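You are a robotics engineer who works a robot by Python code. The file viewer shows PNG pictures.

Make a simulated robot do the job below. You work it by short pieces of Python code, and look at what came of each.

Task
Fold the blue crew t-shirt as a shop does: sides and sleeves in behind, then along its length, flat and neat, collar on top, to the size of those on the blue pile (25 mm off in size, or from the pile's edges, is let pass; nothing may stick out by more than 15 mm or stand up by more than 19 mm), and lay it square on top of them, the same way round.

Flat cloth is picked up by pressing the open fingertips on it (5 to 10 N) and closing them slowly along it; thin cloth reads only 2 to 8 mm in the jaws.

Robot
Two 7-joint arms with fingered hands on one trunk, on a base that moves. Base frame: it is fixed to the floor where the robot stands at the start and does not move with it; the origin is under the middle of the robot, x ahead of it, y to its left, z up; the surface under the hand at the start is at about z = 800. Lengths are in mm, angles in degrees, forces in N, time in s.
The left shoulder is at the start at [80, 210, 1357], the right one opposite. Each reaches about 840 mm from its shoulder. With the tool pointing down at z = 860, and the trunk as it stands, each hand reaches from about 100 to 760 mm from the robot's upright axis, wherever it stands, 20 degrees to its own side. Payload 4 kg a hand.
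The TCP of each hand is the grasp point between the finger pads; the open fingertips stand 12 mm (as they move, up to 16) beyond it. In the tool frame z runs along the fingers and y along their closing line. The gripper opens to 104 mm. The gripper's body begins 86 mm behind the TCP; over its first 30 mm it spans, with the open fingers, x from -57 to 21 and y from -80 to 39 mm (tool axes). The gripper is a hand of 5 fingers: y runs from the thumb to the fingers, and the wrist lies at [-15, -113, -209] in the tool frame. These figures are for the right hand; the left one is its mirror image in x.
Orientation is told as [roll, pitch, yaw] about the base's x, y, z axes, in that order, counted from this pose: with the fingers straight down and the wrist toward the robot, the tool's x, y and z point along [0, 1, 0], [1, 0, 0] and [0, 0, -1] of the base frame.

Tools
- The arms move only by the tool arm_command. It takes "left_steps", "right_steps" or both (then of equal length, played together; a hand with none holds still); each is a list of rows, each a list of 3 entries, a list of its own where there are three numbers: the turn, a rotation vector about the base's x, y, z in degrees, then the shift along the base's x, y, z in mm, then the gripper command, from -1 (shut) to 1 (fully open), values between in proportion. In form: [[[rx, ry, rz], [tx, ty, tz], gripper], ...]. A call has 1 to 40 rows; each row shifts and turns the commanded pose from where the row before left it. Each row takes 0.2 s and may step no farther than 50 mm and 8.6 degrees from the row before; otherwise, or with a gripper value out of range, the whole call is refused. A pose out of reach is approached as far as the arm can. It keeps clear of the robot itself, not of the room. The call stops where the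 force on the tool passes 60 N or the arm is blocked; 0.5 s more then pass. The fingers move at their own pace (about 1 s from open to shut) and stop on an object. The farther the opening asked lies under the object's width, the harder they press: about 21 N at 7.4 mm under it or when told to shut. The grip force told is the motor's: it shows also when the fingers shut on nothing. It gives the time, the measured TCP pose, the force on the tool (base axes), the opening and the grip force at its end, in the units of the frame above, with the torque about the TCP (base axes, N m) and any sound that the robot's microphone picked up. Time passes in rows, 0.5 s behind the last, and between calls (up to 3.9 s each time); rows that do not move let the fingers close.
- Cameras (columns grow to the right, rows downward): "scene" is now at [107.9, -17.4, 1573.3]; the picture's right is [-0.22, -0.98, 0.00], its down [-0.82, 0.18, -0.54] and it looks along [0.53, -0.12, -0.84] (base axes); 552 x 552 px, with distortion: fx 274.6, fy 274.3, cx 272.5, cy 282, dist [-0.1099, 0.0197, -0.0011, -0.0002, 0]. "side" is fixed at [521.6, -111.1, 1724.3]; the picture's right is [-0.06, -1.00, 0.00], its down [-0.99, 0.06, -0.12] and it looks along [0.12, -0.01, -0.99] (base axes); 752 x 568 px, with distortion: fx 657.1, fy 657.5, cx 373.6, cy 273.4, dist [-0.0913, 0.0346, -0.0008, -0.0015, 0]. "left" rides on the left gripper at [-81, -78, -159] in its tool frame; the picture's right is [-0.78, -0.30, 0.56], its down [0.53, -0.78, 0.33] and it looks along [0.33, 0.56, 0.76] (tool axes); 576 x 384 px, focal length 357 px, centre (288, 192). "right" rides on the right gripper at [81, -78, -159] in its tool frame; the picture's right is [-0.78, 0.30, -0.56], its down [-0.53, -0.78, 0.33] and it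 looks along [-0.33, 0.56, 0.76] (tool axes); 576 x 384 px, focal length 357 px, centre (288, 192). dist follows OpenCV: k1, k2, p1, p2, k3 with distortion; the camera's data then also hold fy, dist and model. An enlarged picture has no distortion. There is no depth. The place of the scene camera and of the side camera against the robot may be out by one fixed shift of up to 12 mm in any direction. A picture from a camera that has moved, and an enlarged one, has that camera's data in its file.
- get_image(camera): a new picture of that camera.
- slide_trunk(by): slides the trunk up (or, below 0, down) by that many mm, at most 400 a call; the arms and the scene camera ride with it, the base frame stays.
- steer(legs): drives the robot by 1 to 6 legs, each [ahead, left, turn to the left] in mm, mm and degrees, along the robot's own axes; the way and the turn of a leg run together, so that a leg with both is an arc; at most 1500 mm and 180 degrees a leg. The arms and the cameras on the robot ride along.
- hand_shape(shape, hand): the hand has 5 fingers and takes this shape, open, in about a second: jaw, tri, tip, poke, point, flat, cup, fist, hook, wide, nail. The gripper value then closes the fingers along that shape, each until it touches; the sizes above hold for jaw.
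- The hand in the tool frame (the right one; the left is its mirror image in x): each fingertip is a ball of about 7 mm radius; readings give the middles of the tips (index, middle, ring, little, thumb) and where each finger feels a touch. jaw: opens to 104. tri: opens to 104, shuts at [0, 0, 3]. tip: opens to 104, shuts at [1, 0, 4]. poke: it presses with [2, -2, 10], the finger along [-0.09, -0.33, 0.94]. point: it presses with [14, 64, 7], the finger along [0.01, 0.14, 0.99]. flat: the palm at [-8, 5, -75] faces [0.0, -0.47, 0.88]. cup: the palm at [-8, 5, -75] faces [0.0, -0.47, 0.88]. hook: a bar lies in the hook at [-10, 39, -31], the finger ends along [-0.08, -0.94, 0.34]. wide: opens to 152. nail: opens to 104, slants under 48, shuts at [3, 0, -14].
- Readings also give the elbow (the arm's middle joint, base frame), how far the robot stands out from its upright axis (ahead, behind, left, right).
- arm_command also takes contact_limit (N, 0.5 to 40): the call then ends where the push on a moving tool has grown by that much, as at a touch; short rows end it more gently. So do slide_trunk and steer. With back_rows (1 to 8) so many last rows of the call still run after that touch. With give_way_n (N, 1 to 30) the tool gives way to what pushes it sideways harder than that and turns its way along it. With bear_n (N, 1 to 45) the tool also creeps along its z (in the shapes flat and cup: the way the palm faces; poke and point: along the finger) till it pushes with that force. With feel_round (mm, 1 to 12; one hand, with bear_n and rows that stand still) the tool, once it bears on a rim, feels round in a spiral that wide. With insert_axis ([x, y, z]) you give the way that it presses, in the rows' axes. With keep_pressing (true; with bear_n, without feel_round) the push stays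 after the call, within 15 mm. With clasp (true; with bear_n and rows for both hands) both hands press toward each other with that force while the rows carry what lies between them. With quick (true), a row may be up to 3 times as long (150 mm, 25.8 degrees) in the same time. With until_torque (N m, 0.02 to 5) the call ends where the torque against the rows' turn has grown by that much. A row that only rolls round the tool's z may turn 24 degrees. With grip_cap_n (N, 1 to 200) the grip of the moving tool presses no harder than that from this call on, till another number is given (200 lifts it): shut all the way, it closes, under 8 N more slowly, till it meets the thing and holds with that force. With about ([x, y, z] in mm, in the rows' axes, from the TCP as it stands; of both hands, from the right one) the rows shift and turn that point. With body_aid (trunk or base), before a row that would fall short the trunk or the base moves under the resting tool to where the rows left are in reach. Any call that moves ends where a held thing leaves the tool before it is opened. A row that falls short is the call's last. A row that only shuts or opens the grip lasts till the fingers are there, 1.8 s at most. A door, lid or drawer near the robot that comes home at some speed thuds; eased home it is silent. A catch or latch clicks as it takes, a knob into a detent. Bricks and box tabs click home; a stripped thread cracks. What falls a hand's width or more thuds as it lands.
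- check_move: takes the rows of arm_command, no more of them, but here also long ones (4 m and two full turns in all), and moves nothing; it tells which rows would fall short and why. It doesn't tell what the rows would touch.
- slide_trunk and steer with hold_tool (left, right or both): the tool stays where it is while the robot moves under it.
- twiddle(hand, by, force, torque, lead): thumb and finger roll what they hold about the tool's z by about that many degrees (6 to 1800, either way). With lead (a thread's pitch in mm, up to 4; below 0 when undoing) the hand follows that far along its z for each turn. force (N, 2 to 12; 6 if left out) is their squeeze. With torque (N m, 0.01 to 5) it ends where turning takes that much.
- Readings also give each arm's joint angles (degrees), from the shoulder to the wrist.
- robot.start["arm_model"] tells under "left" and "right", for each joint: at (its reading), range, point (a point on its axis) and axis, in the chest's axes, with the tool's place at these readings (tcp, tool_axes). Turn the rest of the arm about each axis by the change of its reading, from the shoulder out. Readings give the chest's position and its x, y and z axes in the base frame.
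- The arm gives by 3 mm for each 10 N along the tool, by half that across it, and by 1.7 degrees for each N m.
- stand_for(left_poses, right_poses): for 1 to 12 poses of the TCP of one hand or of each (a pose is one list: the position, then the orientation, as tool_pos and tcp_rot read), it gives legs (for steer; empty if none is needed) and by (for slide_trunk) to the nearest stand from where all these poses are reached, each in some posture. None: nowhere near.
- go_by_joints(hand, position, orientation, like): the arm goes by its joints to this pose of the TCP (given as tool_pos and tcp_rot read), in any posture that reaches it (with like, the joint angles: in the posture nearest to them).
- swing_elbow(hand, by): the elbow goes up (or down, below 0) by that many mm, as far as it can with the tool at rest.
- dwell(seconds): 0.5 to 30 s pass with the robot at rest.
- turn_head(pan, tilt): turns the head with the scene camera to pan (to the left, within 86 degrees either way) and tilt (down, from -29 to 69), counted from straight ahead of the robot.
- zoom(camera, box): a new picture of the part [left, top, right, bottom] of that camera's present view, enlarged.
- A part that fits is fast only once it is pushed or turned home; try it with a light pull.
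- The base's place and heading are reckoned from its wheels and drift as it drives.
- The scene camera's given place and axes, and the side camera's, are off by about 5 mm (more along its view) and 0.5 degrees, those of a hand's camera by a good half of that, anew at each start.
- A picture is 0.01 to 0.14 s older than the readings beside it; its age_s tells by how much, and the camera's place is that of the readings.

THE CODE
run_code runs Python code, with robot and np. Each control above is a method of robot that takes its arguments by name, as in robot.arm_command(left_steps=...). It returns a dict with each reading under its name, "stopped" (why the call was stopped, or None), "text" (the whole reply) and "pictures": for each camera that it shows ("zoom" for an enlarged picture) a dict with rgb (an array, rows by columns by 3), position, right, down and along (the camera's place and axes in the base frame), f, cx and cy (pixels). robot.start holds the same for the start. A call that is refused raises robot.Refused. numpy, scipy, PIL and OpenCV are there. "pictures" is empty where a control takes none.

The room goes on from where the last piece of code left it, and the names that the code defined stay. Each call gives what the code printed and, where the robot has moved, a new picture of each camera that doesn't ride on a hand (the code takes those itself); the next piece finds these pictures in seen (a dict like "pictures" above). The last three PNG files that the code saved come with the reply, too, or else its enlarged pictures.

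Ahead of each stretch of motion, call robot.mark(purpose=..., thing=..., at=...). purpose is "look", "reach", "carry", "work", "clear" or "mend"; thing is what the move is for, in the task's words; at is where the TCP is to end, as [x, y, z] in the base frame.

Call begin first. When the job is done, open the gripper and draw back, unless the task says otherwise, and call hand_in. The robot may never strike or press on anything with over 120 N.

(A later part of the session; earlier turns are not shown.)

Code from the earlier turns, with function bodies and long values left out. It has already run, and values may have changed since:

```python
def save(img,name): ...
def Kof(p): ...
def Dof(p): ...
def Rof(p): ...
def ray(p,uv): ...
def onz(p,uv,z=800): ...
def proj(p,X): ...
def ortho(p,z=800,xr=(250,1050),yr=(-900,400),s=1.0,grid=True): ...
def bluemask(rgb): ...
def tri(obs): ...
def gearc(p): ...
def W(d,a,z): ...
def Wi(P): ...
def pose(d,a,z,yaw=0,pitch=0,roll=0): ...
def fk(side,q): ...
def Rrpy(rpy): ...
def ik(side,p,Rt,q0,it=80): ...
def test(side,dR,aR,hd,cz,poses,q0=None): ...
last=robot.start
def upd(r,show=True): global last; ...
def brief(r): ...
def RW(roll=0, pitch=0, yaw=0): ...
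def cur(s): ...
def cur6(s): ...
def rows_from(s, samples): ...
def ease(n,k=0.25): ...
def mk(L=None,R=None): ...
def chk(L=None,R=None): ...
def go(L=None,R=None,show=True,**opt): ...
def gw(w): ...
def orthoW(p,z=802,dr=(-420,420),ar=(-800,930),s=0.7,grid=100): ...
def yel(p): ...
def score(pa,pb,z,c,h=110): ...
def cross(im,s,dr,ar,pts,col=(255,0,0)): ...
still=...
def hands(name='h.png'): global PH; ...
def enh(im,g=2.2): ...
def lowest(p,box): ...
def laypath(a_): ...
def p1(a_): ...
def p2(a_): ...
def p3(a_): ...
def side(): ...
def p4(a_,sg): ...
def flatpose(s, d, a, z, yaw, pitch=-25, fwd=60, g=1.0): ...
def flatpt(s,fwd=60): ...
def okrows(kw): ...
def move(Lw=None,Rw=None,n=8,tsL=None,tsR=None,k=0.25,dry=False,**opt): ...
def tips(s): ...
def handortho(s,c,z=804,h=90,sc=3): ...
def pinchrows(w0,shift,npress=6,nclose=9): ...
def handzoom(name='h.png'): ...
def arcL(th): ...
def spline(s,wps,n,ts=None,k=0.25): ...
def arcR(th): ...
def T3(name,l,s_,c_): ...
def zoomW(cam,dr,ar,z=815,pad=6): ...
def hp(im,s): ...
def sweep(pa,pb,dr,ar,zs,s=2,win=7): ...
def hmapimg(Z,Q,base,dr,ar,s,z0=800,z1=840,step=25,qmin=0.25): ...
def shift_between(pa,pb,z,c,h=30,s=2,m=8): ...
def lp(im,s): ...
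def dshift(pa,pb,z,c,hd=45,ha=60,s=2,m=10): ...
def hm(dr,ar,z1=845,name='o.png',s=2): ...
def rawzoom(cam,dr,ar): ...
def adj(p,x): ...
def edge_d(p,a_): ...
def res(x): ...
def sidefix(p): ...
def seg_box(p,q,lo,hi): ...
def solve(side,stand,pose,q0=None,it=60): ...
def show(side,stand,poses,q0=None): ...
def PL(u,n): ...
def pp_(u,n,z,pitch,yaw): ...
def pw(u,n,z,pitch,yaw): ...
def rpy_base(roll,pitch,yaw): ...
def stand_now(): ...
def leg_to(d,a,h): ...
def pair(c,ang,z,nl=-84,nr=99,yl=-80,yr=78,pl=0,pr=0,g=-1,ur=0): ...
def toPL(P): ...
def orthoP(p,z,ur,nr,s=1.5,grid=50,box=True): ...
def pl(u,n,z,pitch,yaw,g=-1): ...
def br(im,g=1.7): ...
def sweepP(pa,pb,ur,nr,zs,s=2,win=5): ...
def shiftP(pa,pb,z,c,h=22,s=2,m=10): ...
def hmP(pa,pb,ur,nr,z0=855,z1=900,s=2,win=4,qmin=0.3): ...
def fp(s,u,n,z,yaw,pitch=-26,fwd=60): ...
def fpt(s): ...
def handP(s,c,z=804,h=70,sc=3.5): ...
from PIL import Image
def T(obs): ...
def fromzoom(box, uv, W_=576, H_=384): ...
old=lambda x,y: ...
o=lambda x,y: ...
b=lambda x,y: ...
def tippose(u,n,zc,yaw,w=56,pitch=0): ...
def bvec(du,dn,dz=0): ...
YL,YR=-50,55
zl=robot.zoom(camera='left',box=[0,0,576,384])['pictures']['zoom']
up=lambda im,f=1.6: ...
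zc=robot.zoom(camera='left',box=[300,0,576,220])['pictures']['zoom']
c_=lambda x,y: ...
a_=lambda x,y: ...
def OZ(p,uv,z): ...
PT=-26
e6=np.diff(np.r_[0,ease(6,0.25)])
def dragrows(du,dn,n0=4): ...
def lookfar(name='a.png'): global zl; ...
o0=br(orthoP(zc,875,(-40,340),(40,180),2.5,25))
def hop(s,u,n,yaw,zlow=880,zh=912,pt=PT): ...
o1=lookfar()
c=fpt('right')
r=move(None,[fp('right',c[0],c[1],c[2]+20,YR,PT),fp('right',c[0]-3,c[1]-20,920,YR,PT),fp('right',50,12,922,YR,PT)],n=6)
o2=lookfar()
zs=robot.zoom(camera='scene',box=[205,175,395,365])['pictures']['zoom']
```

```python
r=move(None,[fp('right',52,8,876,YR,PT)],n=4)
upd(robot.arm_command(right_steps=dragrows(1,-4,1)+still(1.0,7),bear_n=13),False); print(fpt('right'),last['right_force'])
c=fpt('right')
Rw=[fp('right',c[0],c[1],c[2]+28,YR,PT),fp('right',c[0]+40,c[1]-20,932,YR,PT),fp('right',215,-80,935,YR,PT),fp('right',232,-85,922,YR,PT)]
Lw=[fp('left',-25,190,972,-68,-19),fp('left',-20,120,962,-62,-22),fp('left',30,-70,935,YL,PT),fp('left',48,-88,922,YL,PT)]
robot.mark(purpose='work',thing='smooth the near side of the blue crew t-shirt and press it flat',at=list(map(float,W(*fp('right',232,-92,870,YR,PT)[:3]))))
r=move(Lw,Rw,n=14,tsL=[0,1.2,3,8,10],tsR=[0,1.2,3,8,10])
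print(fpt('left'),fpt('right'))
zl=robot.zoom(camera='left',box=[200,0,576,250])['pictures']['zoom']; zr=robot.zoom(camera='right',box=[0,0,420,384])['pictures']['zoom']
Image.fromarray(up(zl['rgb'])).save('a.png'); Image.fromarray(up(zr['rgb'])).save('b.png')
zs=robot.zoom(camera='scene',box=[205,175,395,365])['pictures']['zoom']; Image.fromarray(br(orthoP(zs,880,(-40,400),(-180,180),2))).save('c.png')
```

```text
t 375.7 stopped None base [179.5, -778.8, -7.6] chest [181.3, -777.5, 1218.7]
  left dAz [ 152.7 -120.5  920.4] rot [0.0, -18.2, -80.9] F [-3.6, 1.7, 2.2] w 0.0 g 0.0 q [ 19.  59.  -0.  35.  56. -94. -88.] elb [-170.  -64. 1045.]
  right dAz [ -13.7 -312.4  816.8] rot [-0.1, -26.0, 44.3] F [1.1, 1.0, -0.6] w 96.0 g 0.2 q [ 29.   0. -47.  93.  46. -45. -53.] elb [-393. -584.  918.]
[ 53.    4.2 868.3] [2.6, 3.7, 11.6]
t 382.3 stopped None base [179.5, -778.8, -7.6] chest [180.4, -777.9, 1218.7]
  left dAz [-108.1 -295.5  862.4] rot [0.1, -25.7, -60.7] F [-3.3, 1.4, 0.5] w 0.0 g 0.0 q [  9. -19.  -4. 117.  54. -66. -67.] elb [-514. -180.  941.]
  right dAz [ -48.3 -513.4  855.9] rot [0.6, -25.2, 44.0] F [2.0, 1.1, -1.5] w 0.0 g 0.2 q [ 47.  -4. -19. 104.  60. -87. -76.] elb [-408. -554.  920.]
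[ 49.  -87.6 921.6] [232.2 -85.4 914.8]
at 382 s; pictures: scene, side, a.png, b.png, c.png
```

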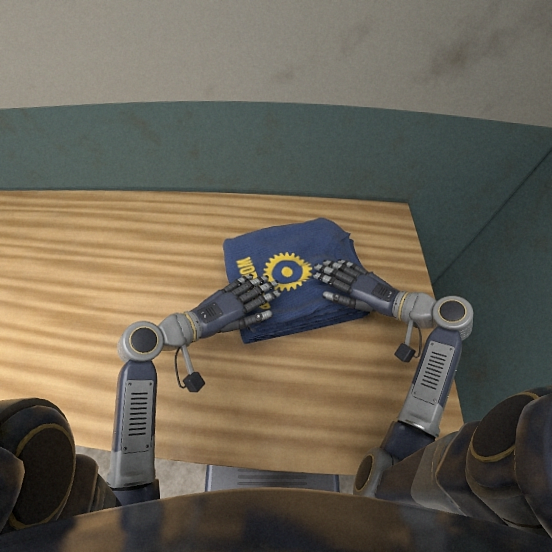

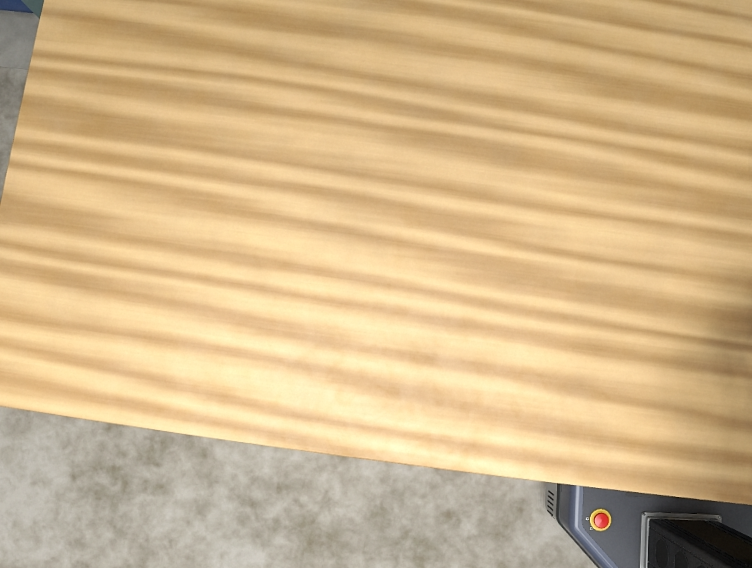

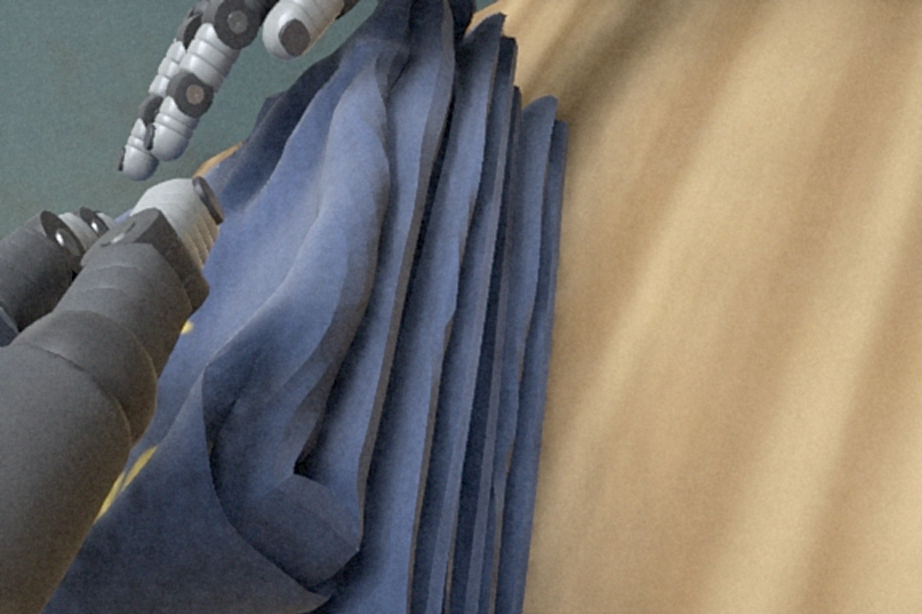

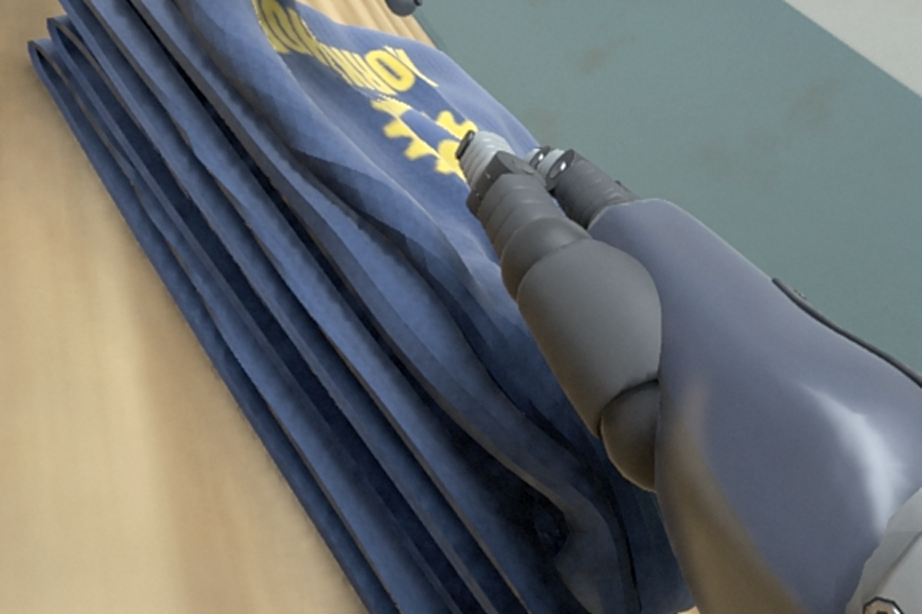

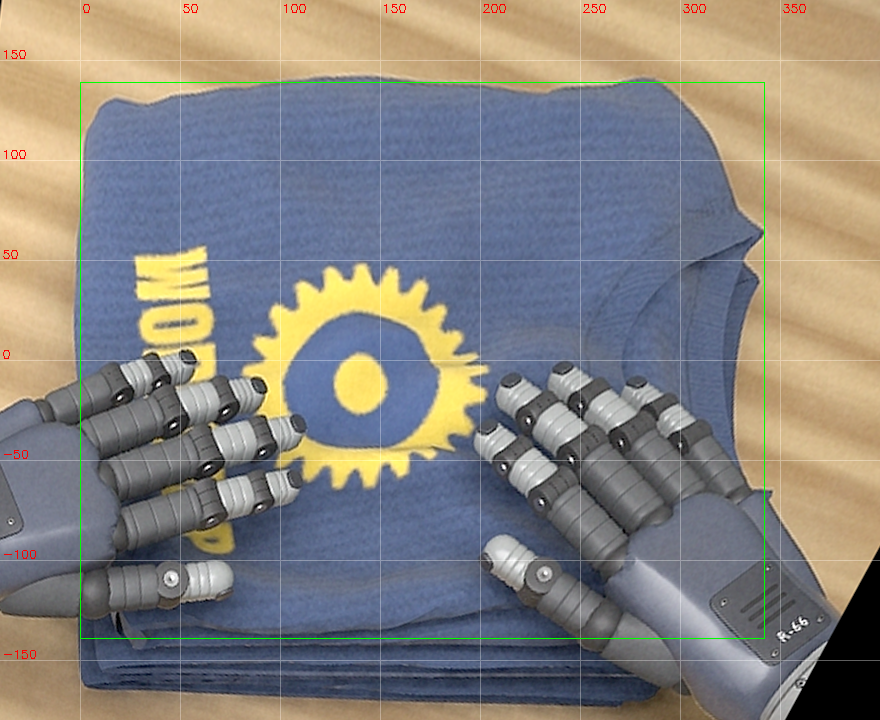

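```python
Lw=[fp('left',54,-102,908,YL,PT),fp('left',50,-108,890,YL,PT),fp('left',47,-112,876,YL,PT)]
Rw=[fp('right',228,-97,903,YR,PT),fp('right',228,-104,888,YR,PT),fp('right',228,-110,876,YR,PT)]
r=move(Lw,Rw,n=7)
upd(robot.arm_command(left_steps=still(1.0,13),right_steps=still(1.0,13),bear_n=14)); print(fpt('left'),fpt('right'))
def hop2(s,u,n,yaw,zlow=876,zh=914,dn=0,du=0,off=8):
    c=fpt(s); return [fp(s,c[0],c[1],c[2]+18+off,yaw,PT),fp(s,c[0]*0.75+(u-du)*0.25,c[1]*0.75+(n-dn)*0.25,zh+off,yaw,PT),fp(s,c[0]*0.2+(u-du)*0.8,c[1]*0.2+(n-dn)*0.8,zh+off,yaw,PT),fp(s,u-du*0.8,n-dn*0.8,zlow+18+off,yaw,PT),fp(s,u,n,zlow+off,yaw,PT)]
Lw=hop2('left',135,-112,YL,dn=-8); Rw=hop2('right',296,-92,YR,dn=-3)
robot.mark(purpose='work',thing='press the near edge and near shoulder of the blue crew t-shirt flat',at=list(map(float,W(*fp('right',296,-92,868,YR,PT)[:3]))))
r=move(Lw[:3],Rw[:3],n=6,tsL=[0,1,2,3.2],tsR=[0,1,2,3.2]); print(fpt('left'),fpt('right'))
zl=robot.zoom(camera='left',box=[200,0,576,384])['pictures']['zoom']; zr=robot.zoom(camera='right',box=[0,0,420,384])['pictures']['zoom']
Image.fromarray(up(zl['rgb'])).save('a.png'); Image.fromarray(up(zr['rgb'])).save('b.png')
zs=robot.zoom(camera='scene',box=[205,175,395,365])['pictures']['zoom']; Image.fromarray(br(orthoP(zs,880,(-40,400),(-180,180),2))).save('c.png')
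```

```text
t 384.2 stopped None base [179.5, -778.8, -7.6] chest [180.3, -777.8, 1218.7]
  left dAz [-132.7 -300.7  816.9] rot [-0.3, -26.1, -60.4] F [-2.7, 0.7, 1.2] w 0.0 g 0.0 q [  8. -26.  -4. 112.  60. -60. -78.] elb [-544. -186.  956.]
  right dAz [ -72.3 -516.6  816.4] rot [0.0, -25.8, 44.3] F [2.2, 2.3, -0.1] w 0.0 g 0.0 q [ 48. -10. -15. 101.  60. -87. -86.] elb [-428. -530.  925.]
t 387.3 stopped None base [179.5, -778.8, -7.6] chest [178.7, -777.3, 1218.8]
  left dAz [-131.4 -302.   804.6] rot [0.3, -28.2, -60.8] F [-2.1, -1.6, 14.7] w 96.0 g 0.0 q [  8. -26.  -3. 108.  64. -58. -84.] elb [-544. -186.  956.]
  right dAz [ -71.1 -515.9  806.2] rot [-0.9, -27.9, 44.7] F [4.5, 4.2, 15.2] w 0.0 g 0.0 q [ 49. -10. -14.  98.  62. -86. -91.] elb [-429. -528.  926.]
[  45.6 -112.9  865.2] [ 228.  -110.9  866.7]
t 389.9 stopped None base [179.5, -778.8, -7.6] chest [180.4, -778.0, 1218.7]
  left dAz [-104.9 -364.7  853.8] rot [-0.6, -23.9, -60.6] F [-3.3, 0.4, 1.0] w 96.0 g 0.2 q [  4. -17. -18. 114.  40. -54. -53.] elb [-505. -164.  937.]
  right dAz [ -40.8 -564.2  853.4] rot [0.8, -24.1, 43.8] F [1.7, 1.5, -1.0] w 0.0 g 0.1 q [ 48.   3. -13.  99.  62. -93. -78.] elb [-383. -576.  917.]
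[ 117.3 -104.7  912. ] [282.3 -92.9 911.7]
at 390 s; pictures: scene, side, a.png, b.png, c.png
```

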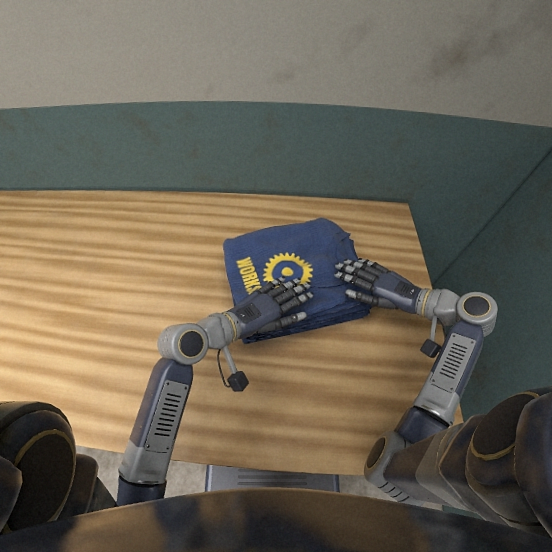

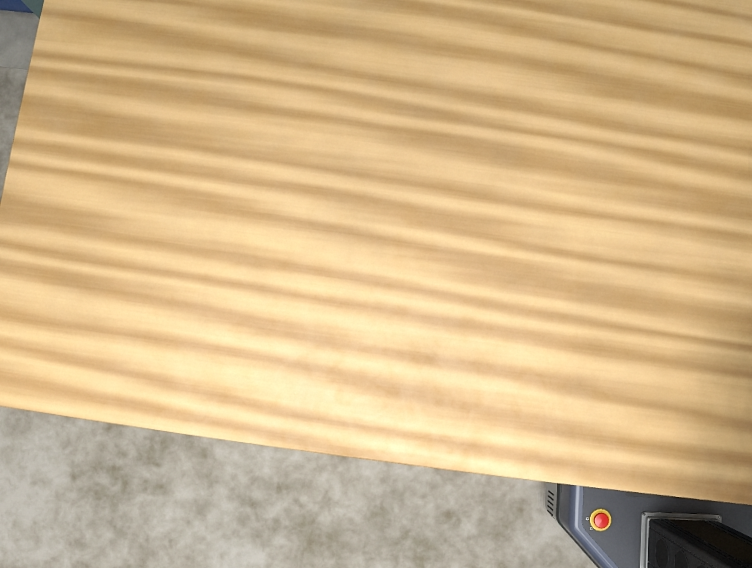

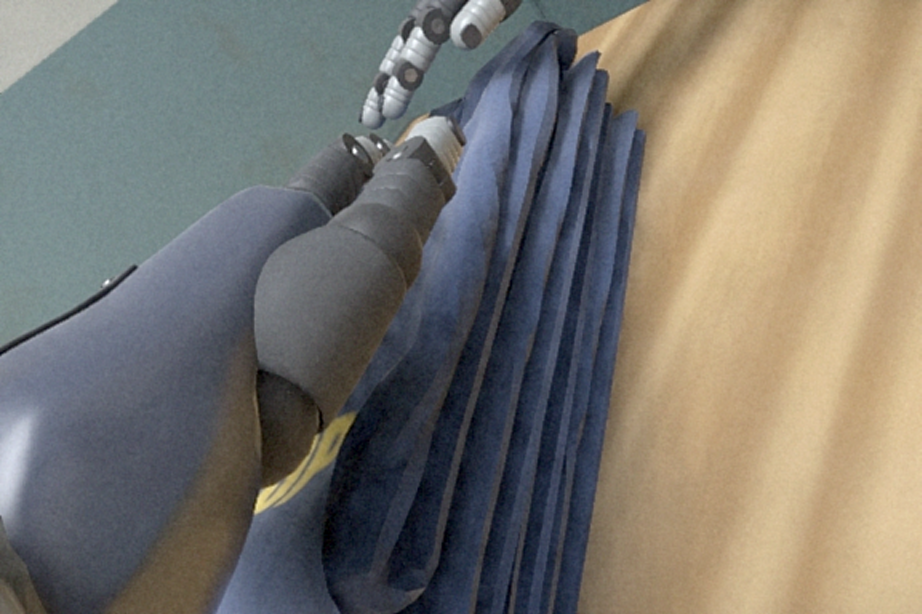

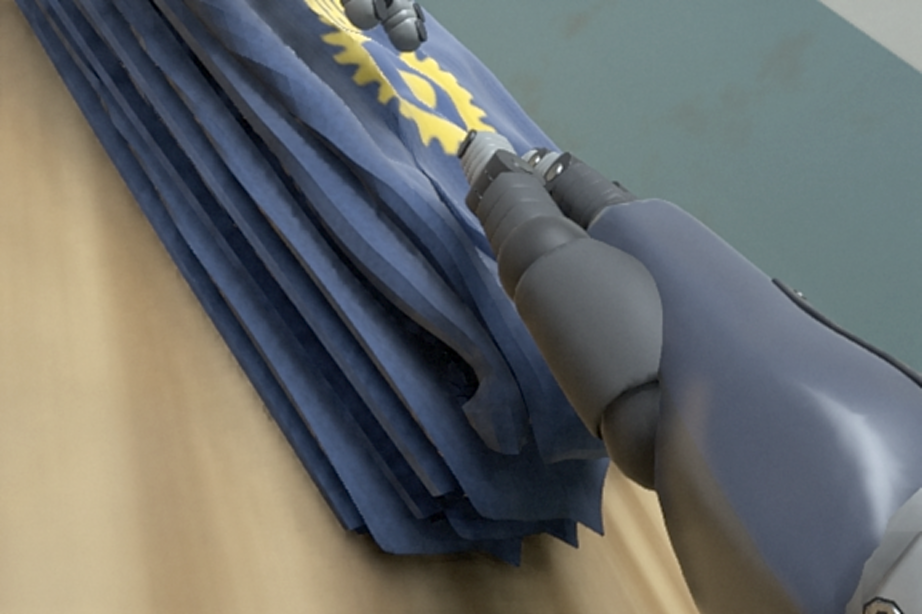

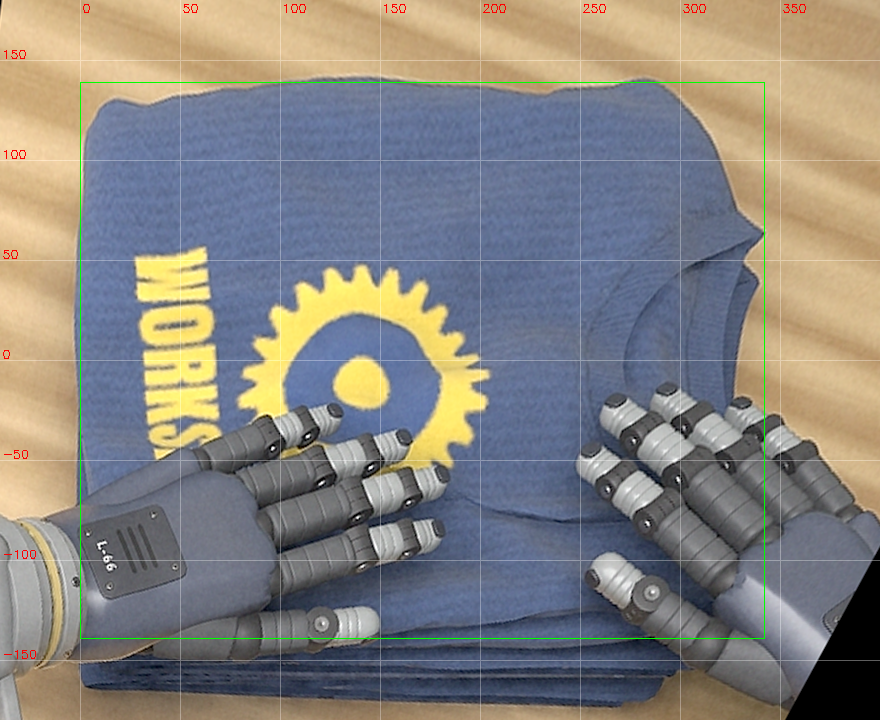

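```python
Lw=[fp('left',135,-106,896,YL,PT),fp('left',137,-112,875,YL,PT)]
Rw=[fp('right',284,-114,898,YR,PT),fp('right',285,-118,875,YR,PT)]
r=move(Lw,Rw,n=6)
upd(robot.arm_command(left_steps=still(1.0,13),right_steps=still(1.0,13),bear_n=14)); print(fpt('left'),fpt('right'))
# up and back to where both cameras see the packet's profile
cL,cR=fpt('left'),fpt('right')
Lw=[fp('left',cL[0],cL[1],cL[2]+32,YL,PT),fp('left',cL[0]-40,cL[1]+10,945,YL,PT),fp('left',-25,-50,955,YL,-20)]
Rw=[fp('right',cR[0],cR[1],cR[2]+32,YR,PT),fp('right',cR[0]+8,cR[1]+35,945,YR,PT),fp('right',325,75,958,YR+8,-18)]
robot.mark(purpose='reach',thing='far shoulder of the blue crew t-shirt, to press it flat',at=list(map(float,W(*Rw[-1][:3]))))
r=move(Lw,Rw,n=10,tsL=[0,1,2.2,5.5],tsR=[0,1,2.2,5.5]); print(fpt('left'),fpt('right'))
zl=robot.zoom(camera='left',box=[0,0,576,384])['pictures']['zoom']; zr=robot.zoom(camera='right',box=[0,0,576,384])['pictures']['zoom']
Image.fromarray(up(zl['rgb'])).save('a.png'); Image.fromarray(up(zr['rgb'])).save('b.png')
zs=robot.zoom(camera='scene',box=[205,175,395,365])['pictures']['zoom']; Image.fromarray(br(orthoP(zs,875,(-40,400),(-180,180),2))).save('c.png')
```

```text
t 391.6 stopped None base [179.5, -778.8, -7.6] chest [180.3, -777.9, 1218.7]
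  left dAz [-103.7 -387.4  815.3] rot [-0.1, -26.0, -60.4] F [-2.6, 0.6, 1.2] w 96.0 g 0.1 q [  2. -18. -20. 106.  44. -43. -59.] elb [-510. -161.  939.]
  right dAz [ -61.9 -573.4  816.1] rot [0.0, -26.1, 44.6] F [0.2, 0.6, -0.6] w 0.0 g 0.0 q [ 51.  -2. -10.  94.  63. -94. -89.] elb [-396. -558.  918.]
t 394.7 stopped None base [179.5, -778.8, -7.6] chest [178.7, -776.9, 1218.8]
  left dAz [-103.2 -387.6  804.1] rot [0.6, -28.0, -60.5] F [-2.9, 0.3, 15.4] w 0.0 g 0.1 q [  1. -19. -18. 103.  50. -40. -66.] elb [-513. -160.  940.]
  right dAz [ -61.  -572.9  805.9] rot [-0.9, -28.2, 45.0] F [3.4, 3.4, 14.7] w 96.0 g 0.0 q [ 51.  -2.  -9.  91.  65. -93. -93.] elb [-397. -557.  918.]
[ 135.9 -112.6  864.6] [ 285.4 -119.3  866.5]
t 397.6 stopped None base [179.5, -778.8, -7.6] chest [181.0, -778.0, 1218.7]
  left dAz [ -99.6 -208.   890.2] rot [-0.5, -18.1, -60.8] F [-3.5, 0.8, 0.1] w 0.0 g 0.0 q [ 14.  -6.   8. 118.  53. -91. -63.] elb [-445. -174.  921.]
  right dAz [ 133.3 -563.   894.6] rot [0.7, -15.7, 52.1] F [1.0, 1.6, -0.4] w 0.0 g 0.0 q [ 30.  42. -18.  62.  62. -86. -70.] elb [-212. -666.  982.]
[-24.7 -49.3 944.7] [325.1  76.2 947.4]
at 398 s; pictures: scene, side, a.png, b.png, c.png
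```

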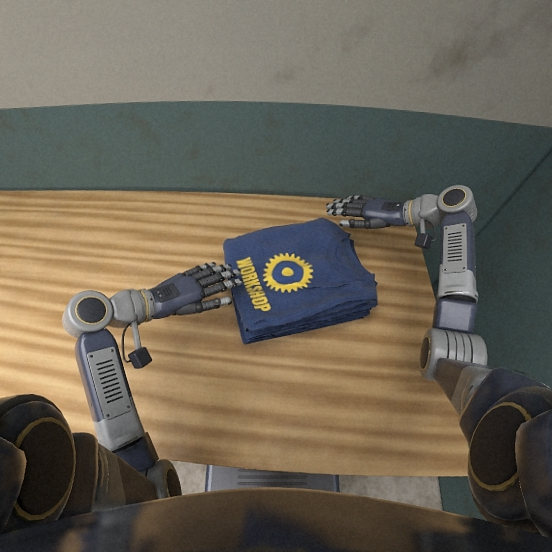

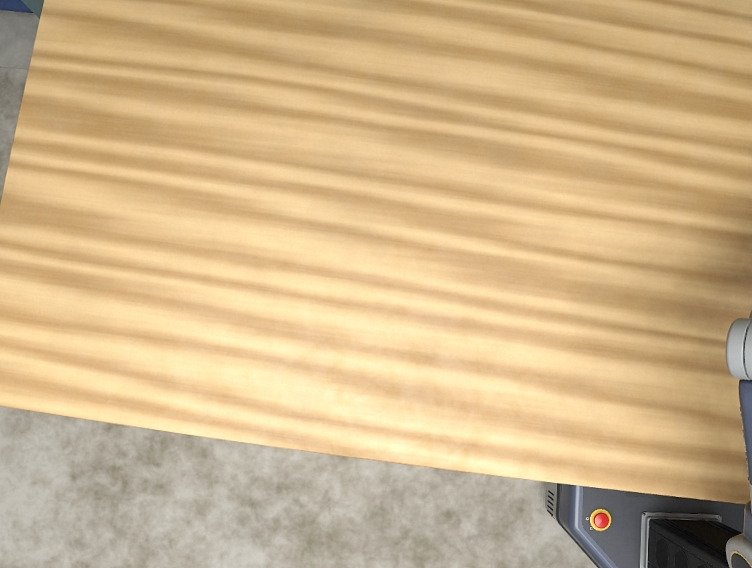

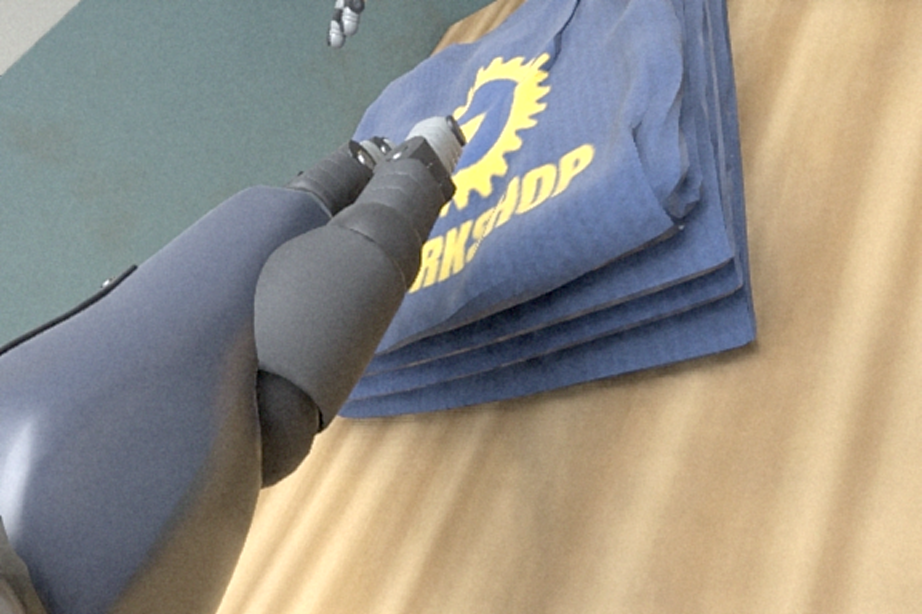

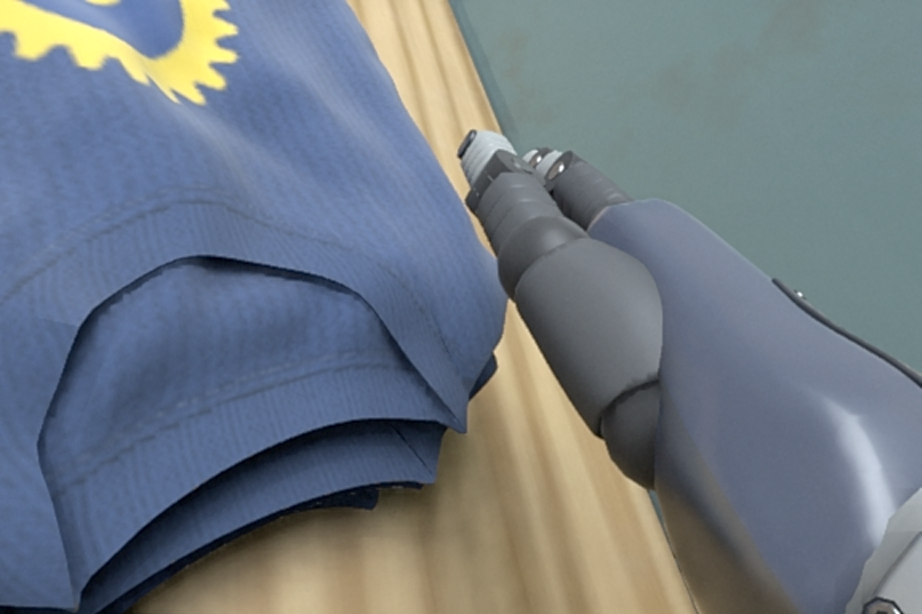

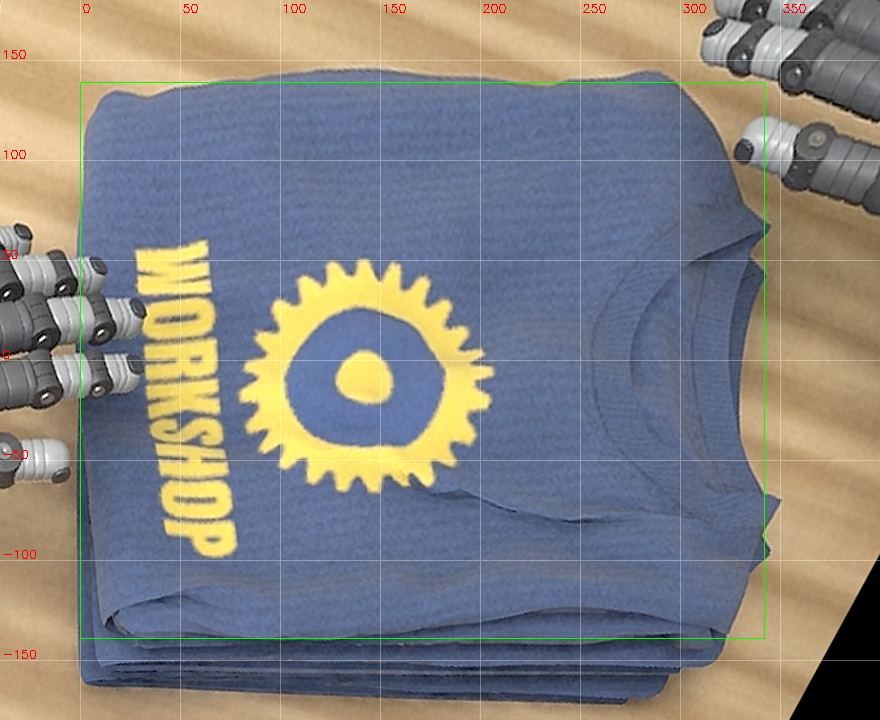

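```python
zs=robot.zoom(camera='scene',box=[215,195,385,365])['pictures']['zoom']
zl2=robot.zoom(camera='left',box=[210,0,480,220])['pictures']['zoom']; zr2=robot.zoom(camera='right',box=[0,0,330,384])['pictures']['zoom']
Image.fromarray(hmP(zs,zl2,(-20,260),(-170,160),855,895,s=2.4,win=5)).save('a.png')
Image.fromarray(hmP(zs,zr2,(120,400),(-120,170),855,895,s=2.4,win=5)).save('b.png')
Image.fromarray(up(zl2['rgb'],1.8)).save('c.png')
```

```text
at 398 s; pictures: a.png, b.png, c.png
```

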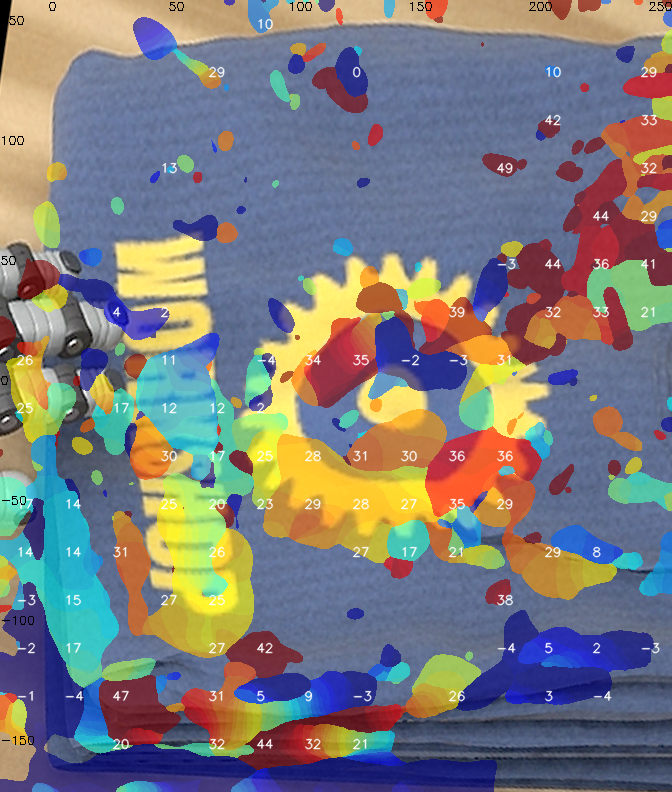

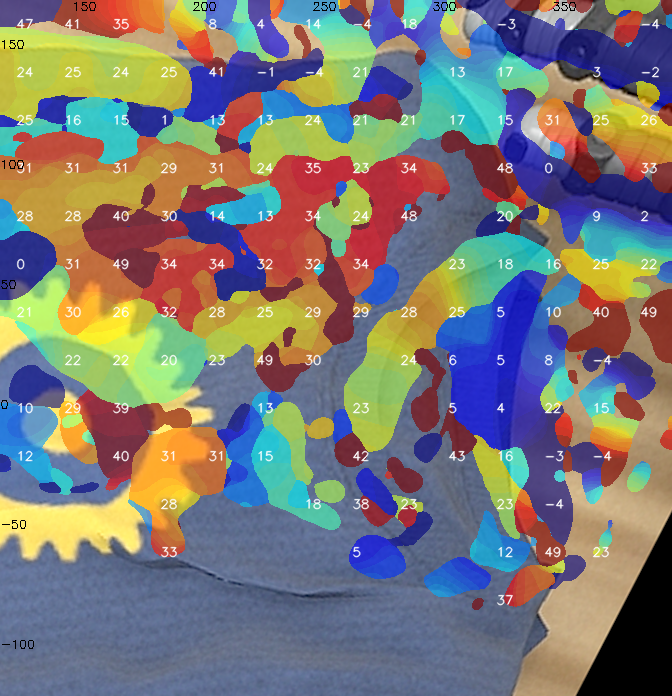

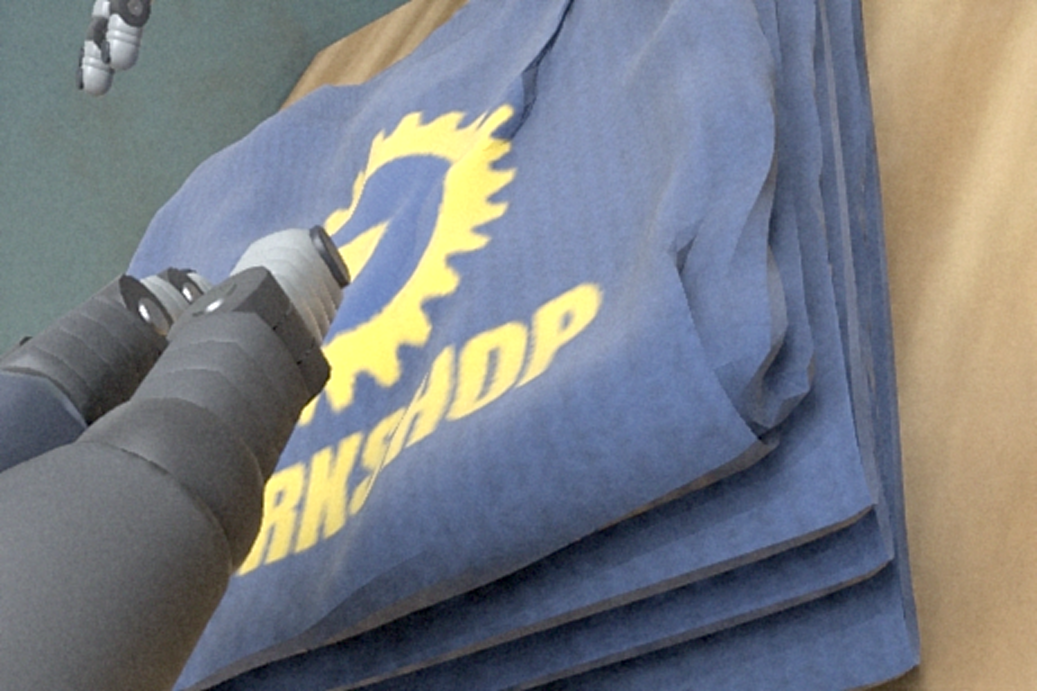

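```python
Lw=[fp('left',110,-36,925,YL,PT),fp('left',146,-34,902,YL,PT),fp('left',148,-36,875,YL,PT)]
Rw=[fp('right',290,84,920,YR,PT),fp('right',280,86,900,YR,PT),fp('right',281,86,875,YR,PT)]
robot.mark(purpose='work',thing='press the chest and far shoulder of the blue crew t-shirt flat',at=list(map(float,W(*Rw[-1][:3]))))
r=move(Lw,Rw,n=10,tsL=[0,5,7.5,9.5],tsR=[0,5,7.5,9.5])
upd(robot.arm_command(left_steps=still(1.0,12),right_steps=still(1.0,12),bear_n=14),False); print(fpt('left'),fpt('right'),last['left_force'],last['right_force'])
Lw=hop2('left',48,-52,YL,off=9); Rw=hop2('right',252,-58,YR,off=9)
robot.mark(purpose='work',thing='press the last ridges of the blue crew t-shirt flat',at=list(map(float,W(*fp('right',252,-58,868,YR,PT)[:3]))))
r=move(Lw,Rw,n=10,tsL=[0,1,2.2,4,5.2,6.5],tsR=[0,1,2.2,4,5.2,6.5]); print(fpt('left'),fpt('right'))
upd(robot.arm_command(left_steps=still(1.0,12),right_steps=still(1.0,12),bear_n=14),False); print(fpt('left'),fpt('right'),last['left_force'],last['right_force'])
cL,cR=fpt('left'),fpt('right')
Lw=[fp('left',cL[0],cL[1],cL[2]+34,YL,PT),fp('left',cL[0]-25,cL[1]+15,950,YL,-24),fp('left',-75,40,985,YL,-20)]
Rw=[fp('right',cR[0],cR[1],cR[2]+34,YR,PT),fp('right',cR[0]+30,cR[1]+15,950,YR+4,-24),fp('right',410,40,990,YR+14,-20)]
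robot.mark(purpose='clear',thing='hands off the folded blue crew t-shirt',at=list(map(float,W(*Rw[-1][:3]))))
r=move(Lw,Rw,n=10,tsL=[0,1,2.2,5.5],tsR=[0,1,2.2,5.5]); print(fpt('left'),fpt('right'))
zl=robot.zoom(camera='left',box=[0,0,576,384])['pictures']['zoom']; zr=robot.zoom(camera='right',box=[0,0,576,384])['pictures']['zoom']
Image.fromarray(up(zl['rgb'])).save('a.png'); Image.fromarray(up(zr['rgb'])).save('b.png')
zs=robot.zoom(camera='scene',box=[215,195,385,365])['pictures']['zoom']; Image.fromarray(up(zs['rgb'],1.6)).save('c.png')
```

```text
t 400.2 stopped None base [179.5, -778.8, -7.6] chest [180.8, -778.0, 1218.7]
  left dAz [ -28.8 -373.9  815.6] rot [0.1, -25.6, -60.8] F [-2.1, 0.3, 2.6] w 0.0 g 0.0 q [ -2.  -3. -13.  96.  47. -47. -56.] elb [-434. -153.  919.]
  right dAz [ 129.7 -507.4  815.6] rot [0.0, -26.0, 44.3] F [1.3, 0.4, 0.3] w 0.0 g 0.0 q [ 25.  27. -14.  62.  68. -67. -79.] elb [-266. -626.  942.]
[147.  -37.3 866.6] [282.2  84.1 866.3] [-2.3, -2.4, 13.9] [2.3, 2.8, 14.6]
t 406.2 stopped None base [179.5, -778.8, -7.6] chest [180.3, -777.8, 1218.7]
  left dAz [ -74.5 -282.6  817.5] rot [0.0, -25.1, -61.1] F [-3.8, 1.4, 1.6] w 0.0 g 0.0 q [  6. -13.  -0. 104.  58. -64. -73.] elb [-482. -170.  929.]
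  right dAz [ -16.  -524.5  815.4] rot [0.1, -24.4, 44.1] F [1.1, 0.7, 1.7] w 96.0 g 0.0 q [ 36.   1. -10.  93.  60. -81. -80.] elb [-387. -572.  917.]
[ 47.8 -51.6 876.4] [251.9 -57.7 873.9]
[ 47.1 -52.  865.8] [252.4 -58.9 869.4] [-2.1, 0.5, 14.7] [2.1, 2.8, 13.3]
t 412.2 stopped None base [179.5, -778.8, -7.6] chest [181.1, -778.1, 1218.7]
  left dAz [ -28.9 -132.7  921.2] rot [0.5, -18.8, -60.7] F [-3.4, 0.8, 1.7] w 96.0 g 0.0 q [  18.   15.   13.  103.   54. -102.  -64.] elb [-340. -139.  923.]
  right dAz [ 130.7 -654.4  925.9] rot [0.3, -18.6, 58.3] F [1.9, 1.4, -0.1] w 0.0 g 0.0 q [ 35.  53.  -9.  47.  64. -99. -85.] elb [-184. -700. 1021.]
[-74.9  40.4 976.3] [409.7  40.6 980.8]
at 412 s; pictures: scene, side, a.png, b.png, c.png
```

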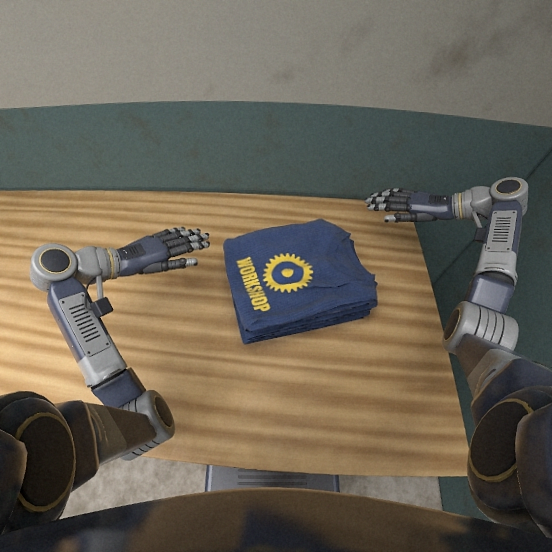

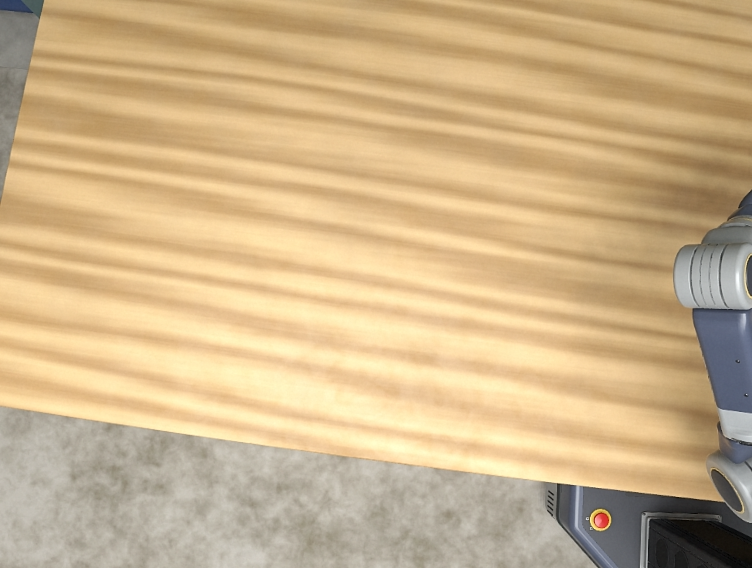

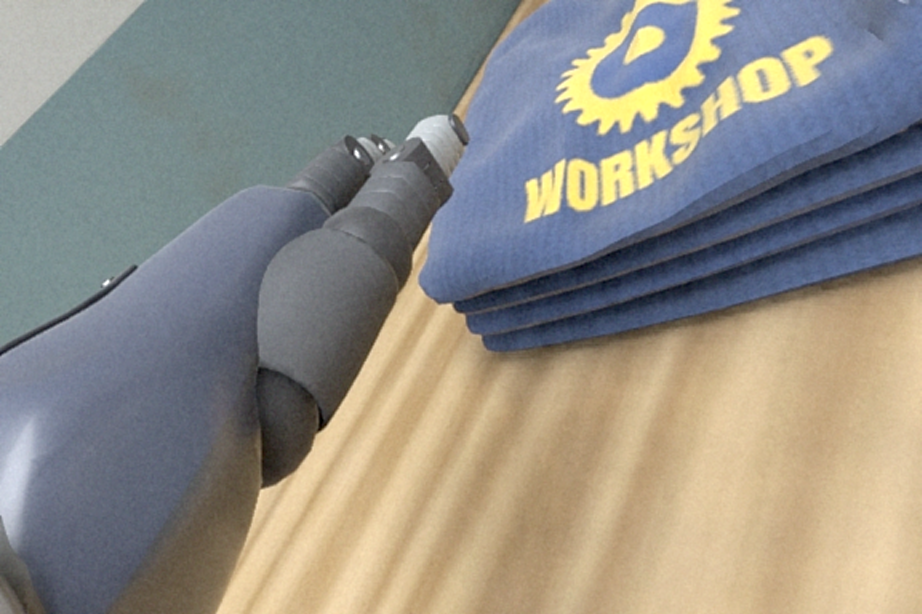

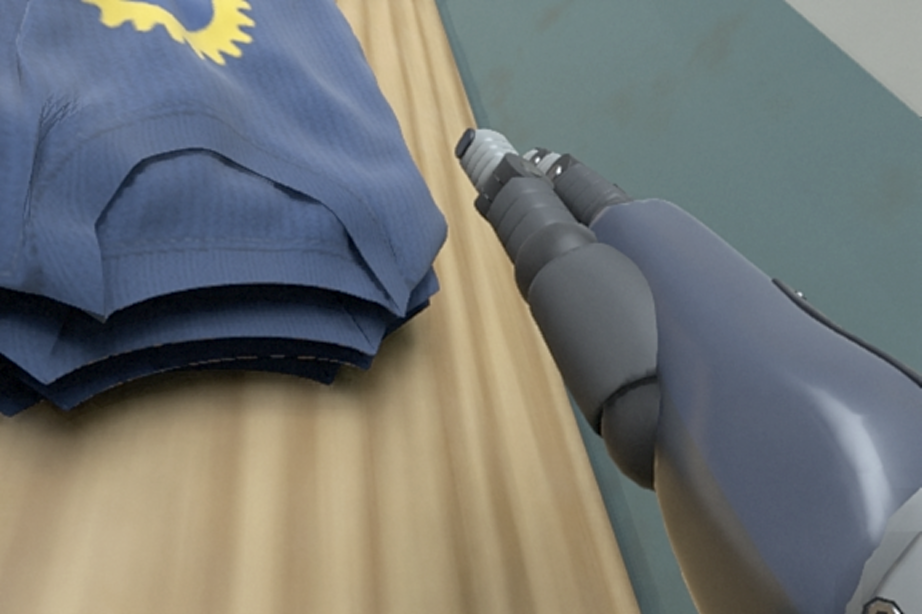

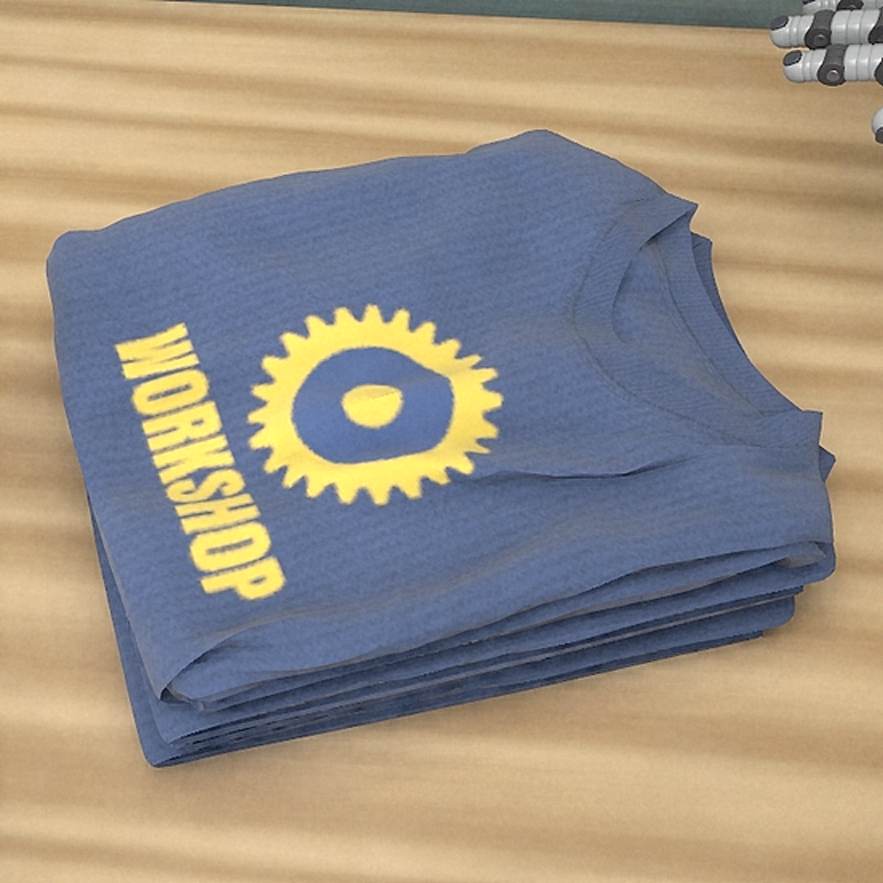

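```python
q=lambda x,y:(x/1.6,y/1.6)
print('far neck',T([(zs,q(698,204)),(zr,q(404,316))]),'pile',T([(zs,q(711,238)),(zr,q(374,355))]))
print('near neck',T([(zs,q(823,412)),(zr,q(105,320))]),'pile',T([(zs,q(835,457)),(zr,q(48,384))]))
print('far shoulder',T([(zs,q(545,130)),(zr,q(446,228))]))
print('W top',T([(zs,q(184,324)),(zl,q(526,181))]),'W bottom',T([(zs,q(114,346)),(zl,q(526,222))]))
print('P',T([(zs,q(284,590)),(zl,q(830,39))]))
print('far fold corner',T([(zs,q(60,235)),(zl,q(421,280))]))
zl2=robot.zoom(camera='left',box=[250,0,576,230])['pictures']['zoom']; zr2=robot.zoom(camera='right',box=[0,0,300,260])['pictures']['zoom']
Image.fromarray(hmP(zs,zl2,(-20,260),(-150,160),855,895,s=2.4,win=5)).save('a.png')
Image.fromarray(hmP(zs,zr2,(120,400),(-120,170),855,895,s=2.4,win=5)).save('b.png')
Image.fromarray(br(orthoP(zs,875,(-40,400),(-180,180),2))).save('c.png')
```

```text
far neck (array([354.9,  78.4, 862.4]), [np.float64(1.4), np.float64(1.3)]) pile (array([365. ,  69.8, 839.7]), [np.float64(0.4), np.float64(0.4)])
near neck (array([358.5, -64.3, 863.3]), [np.float64(1.4), np.float64(2.3)]) pile (array([368. , -77. , 836.8]), [np.float64(1.4), np.float64(2.4)])
far shoulder (array([289.2, 144. , 869.9]), [np.float64(0.1), np.float64(0.0)])
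W top (array([ 63.3,  50.4, 885.9]), [np.float64(0.8), np.float64(0.7)]) W bottom (array([ 27.5,  45.7, 885.4]), [np.float64(1.5), np.float64(1.4)])
P (array([  74.5, -101.1,  878. ]), [np.float64(3.4), np.float64(3.9)])
far fold corner (array([ 14.4, 120.6, 886.4]), [np.float64(2.3), np.float64(2.0)])
at 412 s; pictures: a.png, b.png, c.png
```

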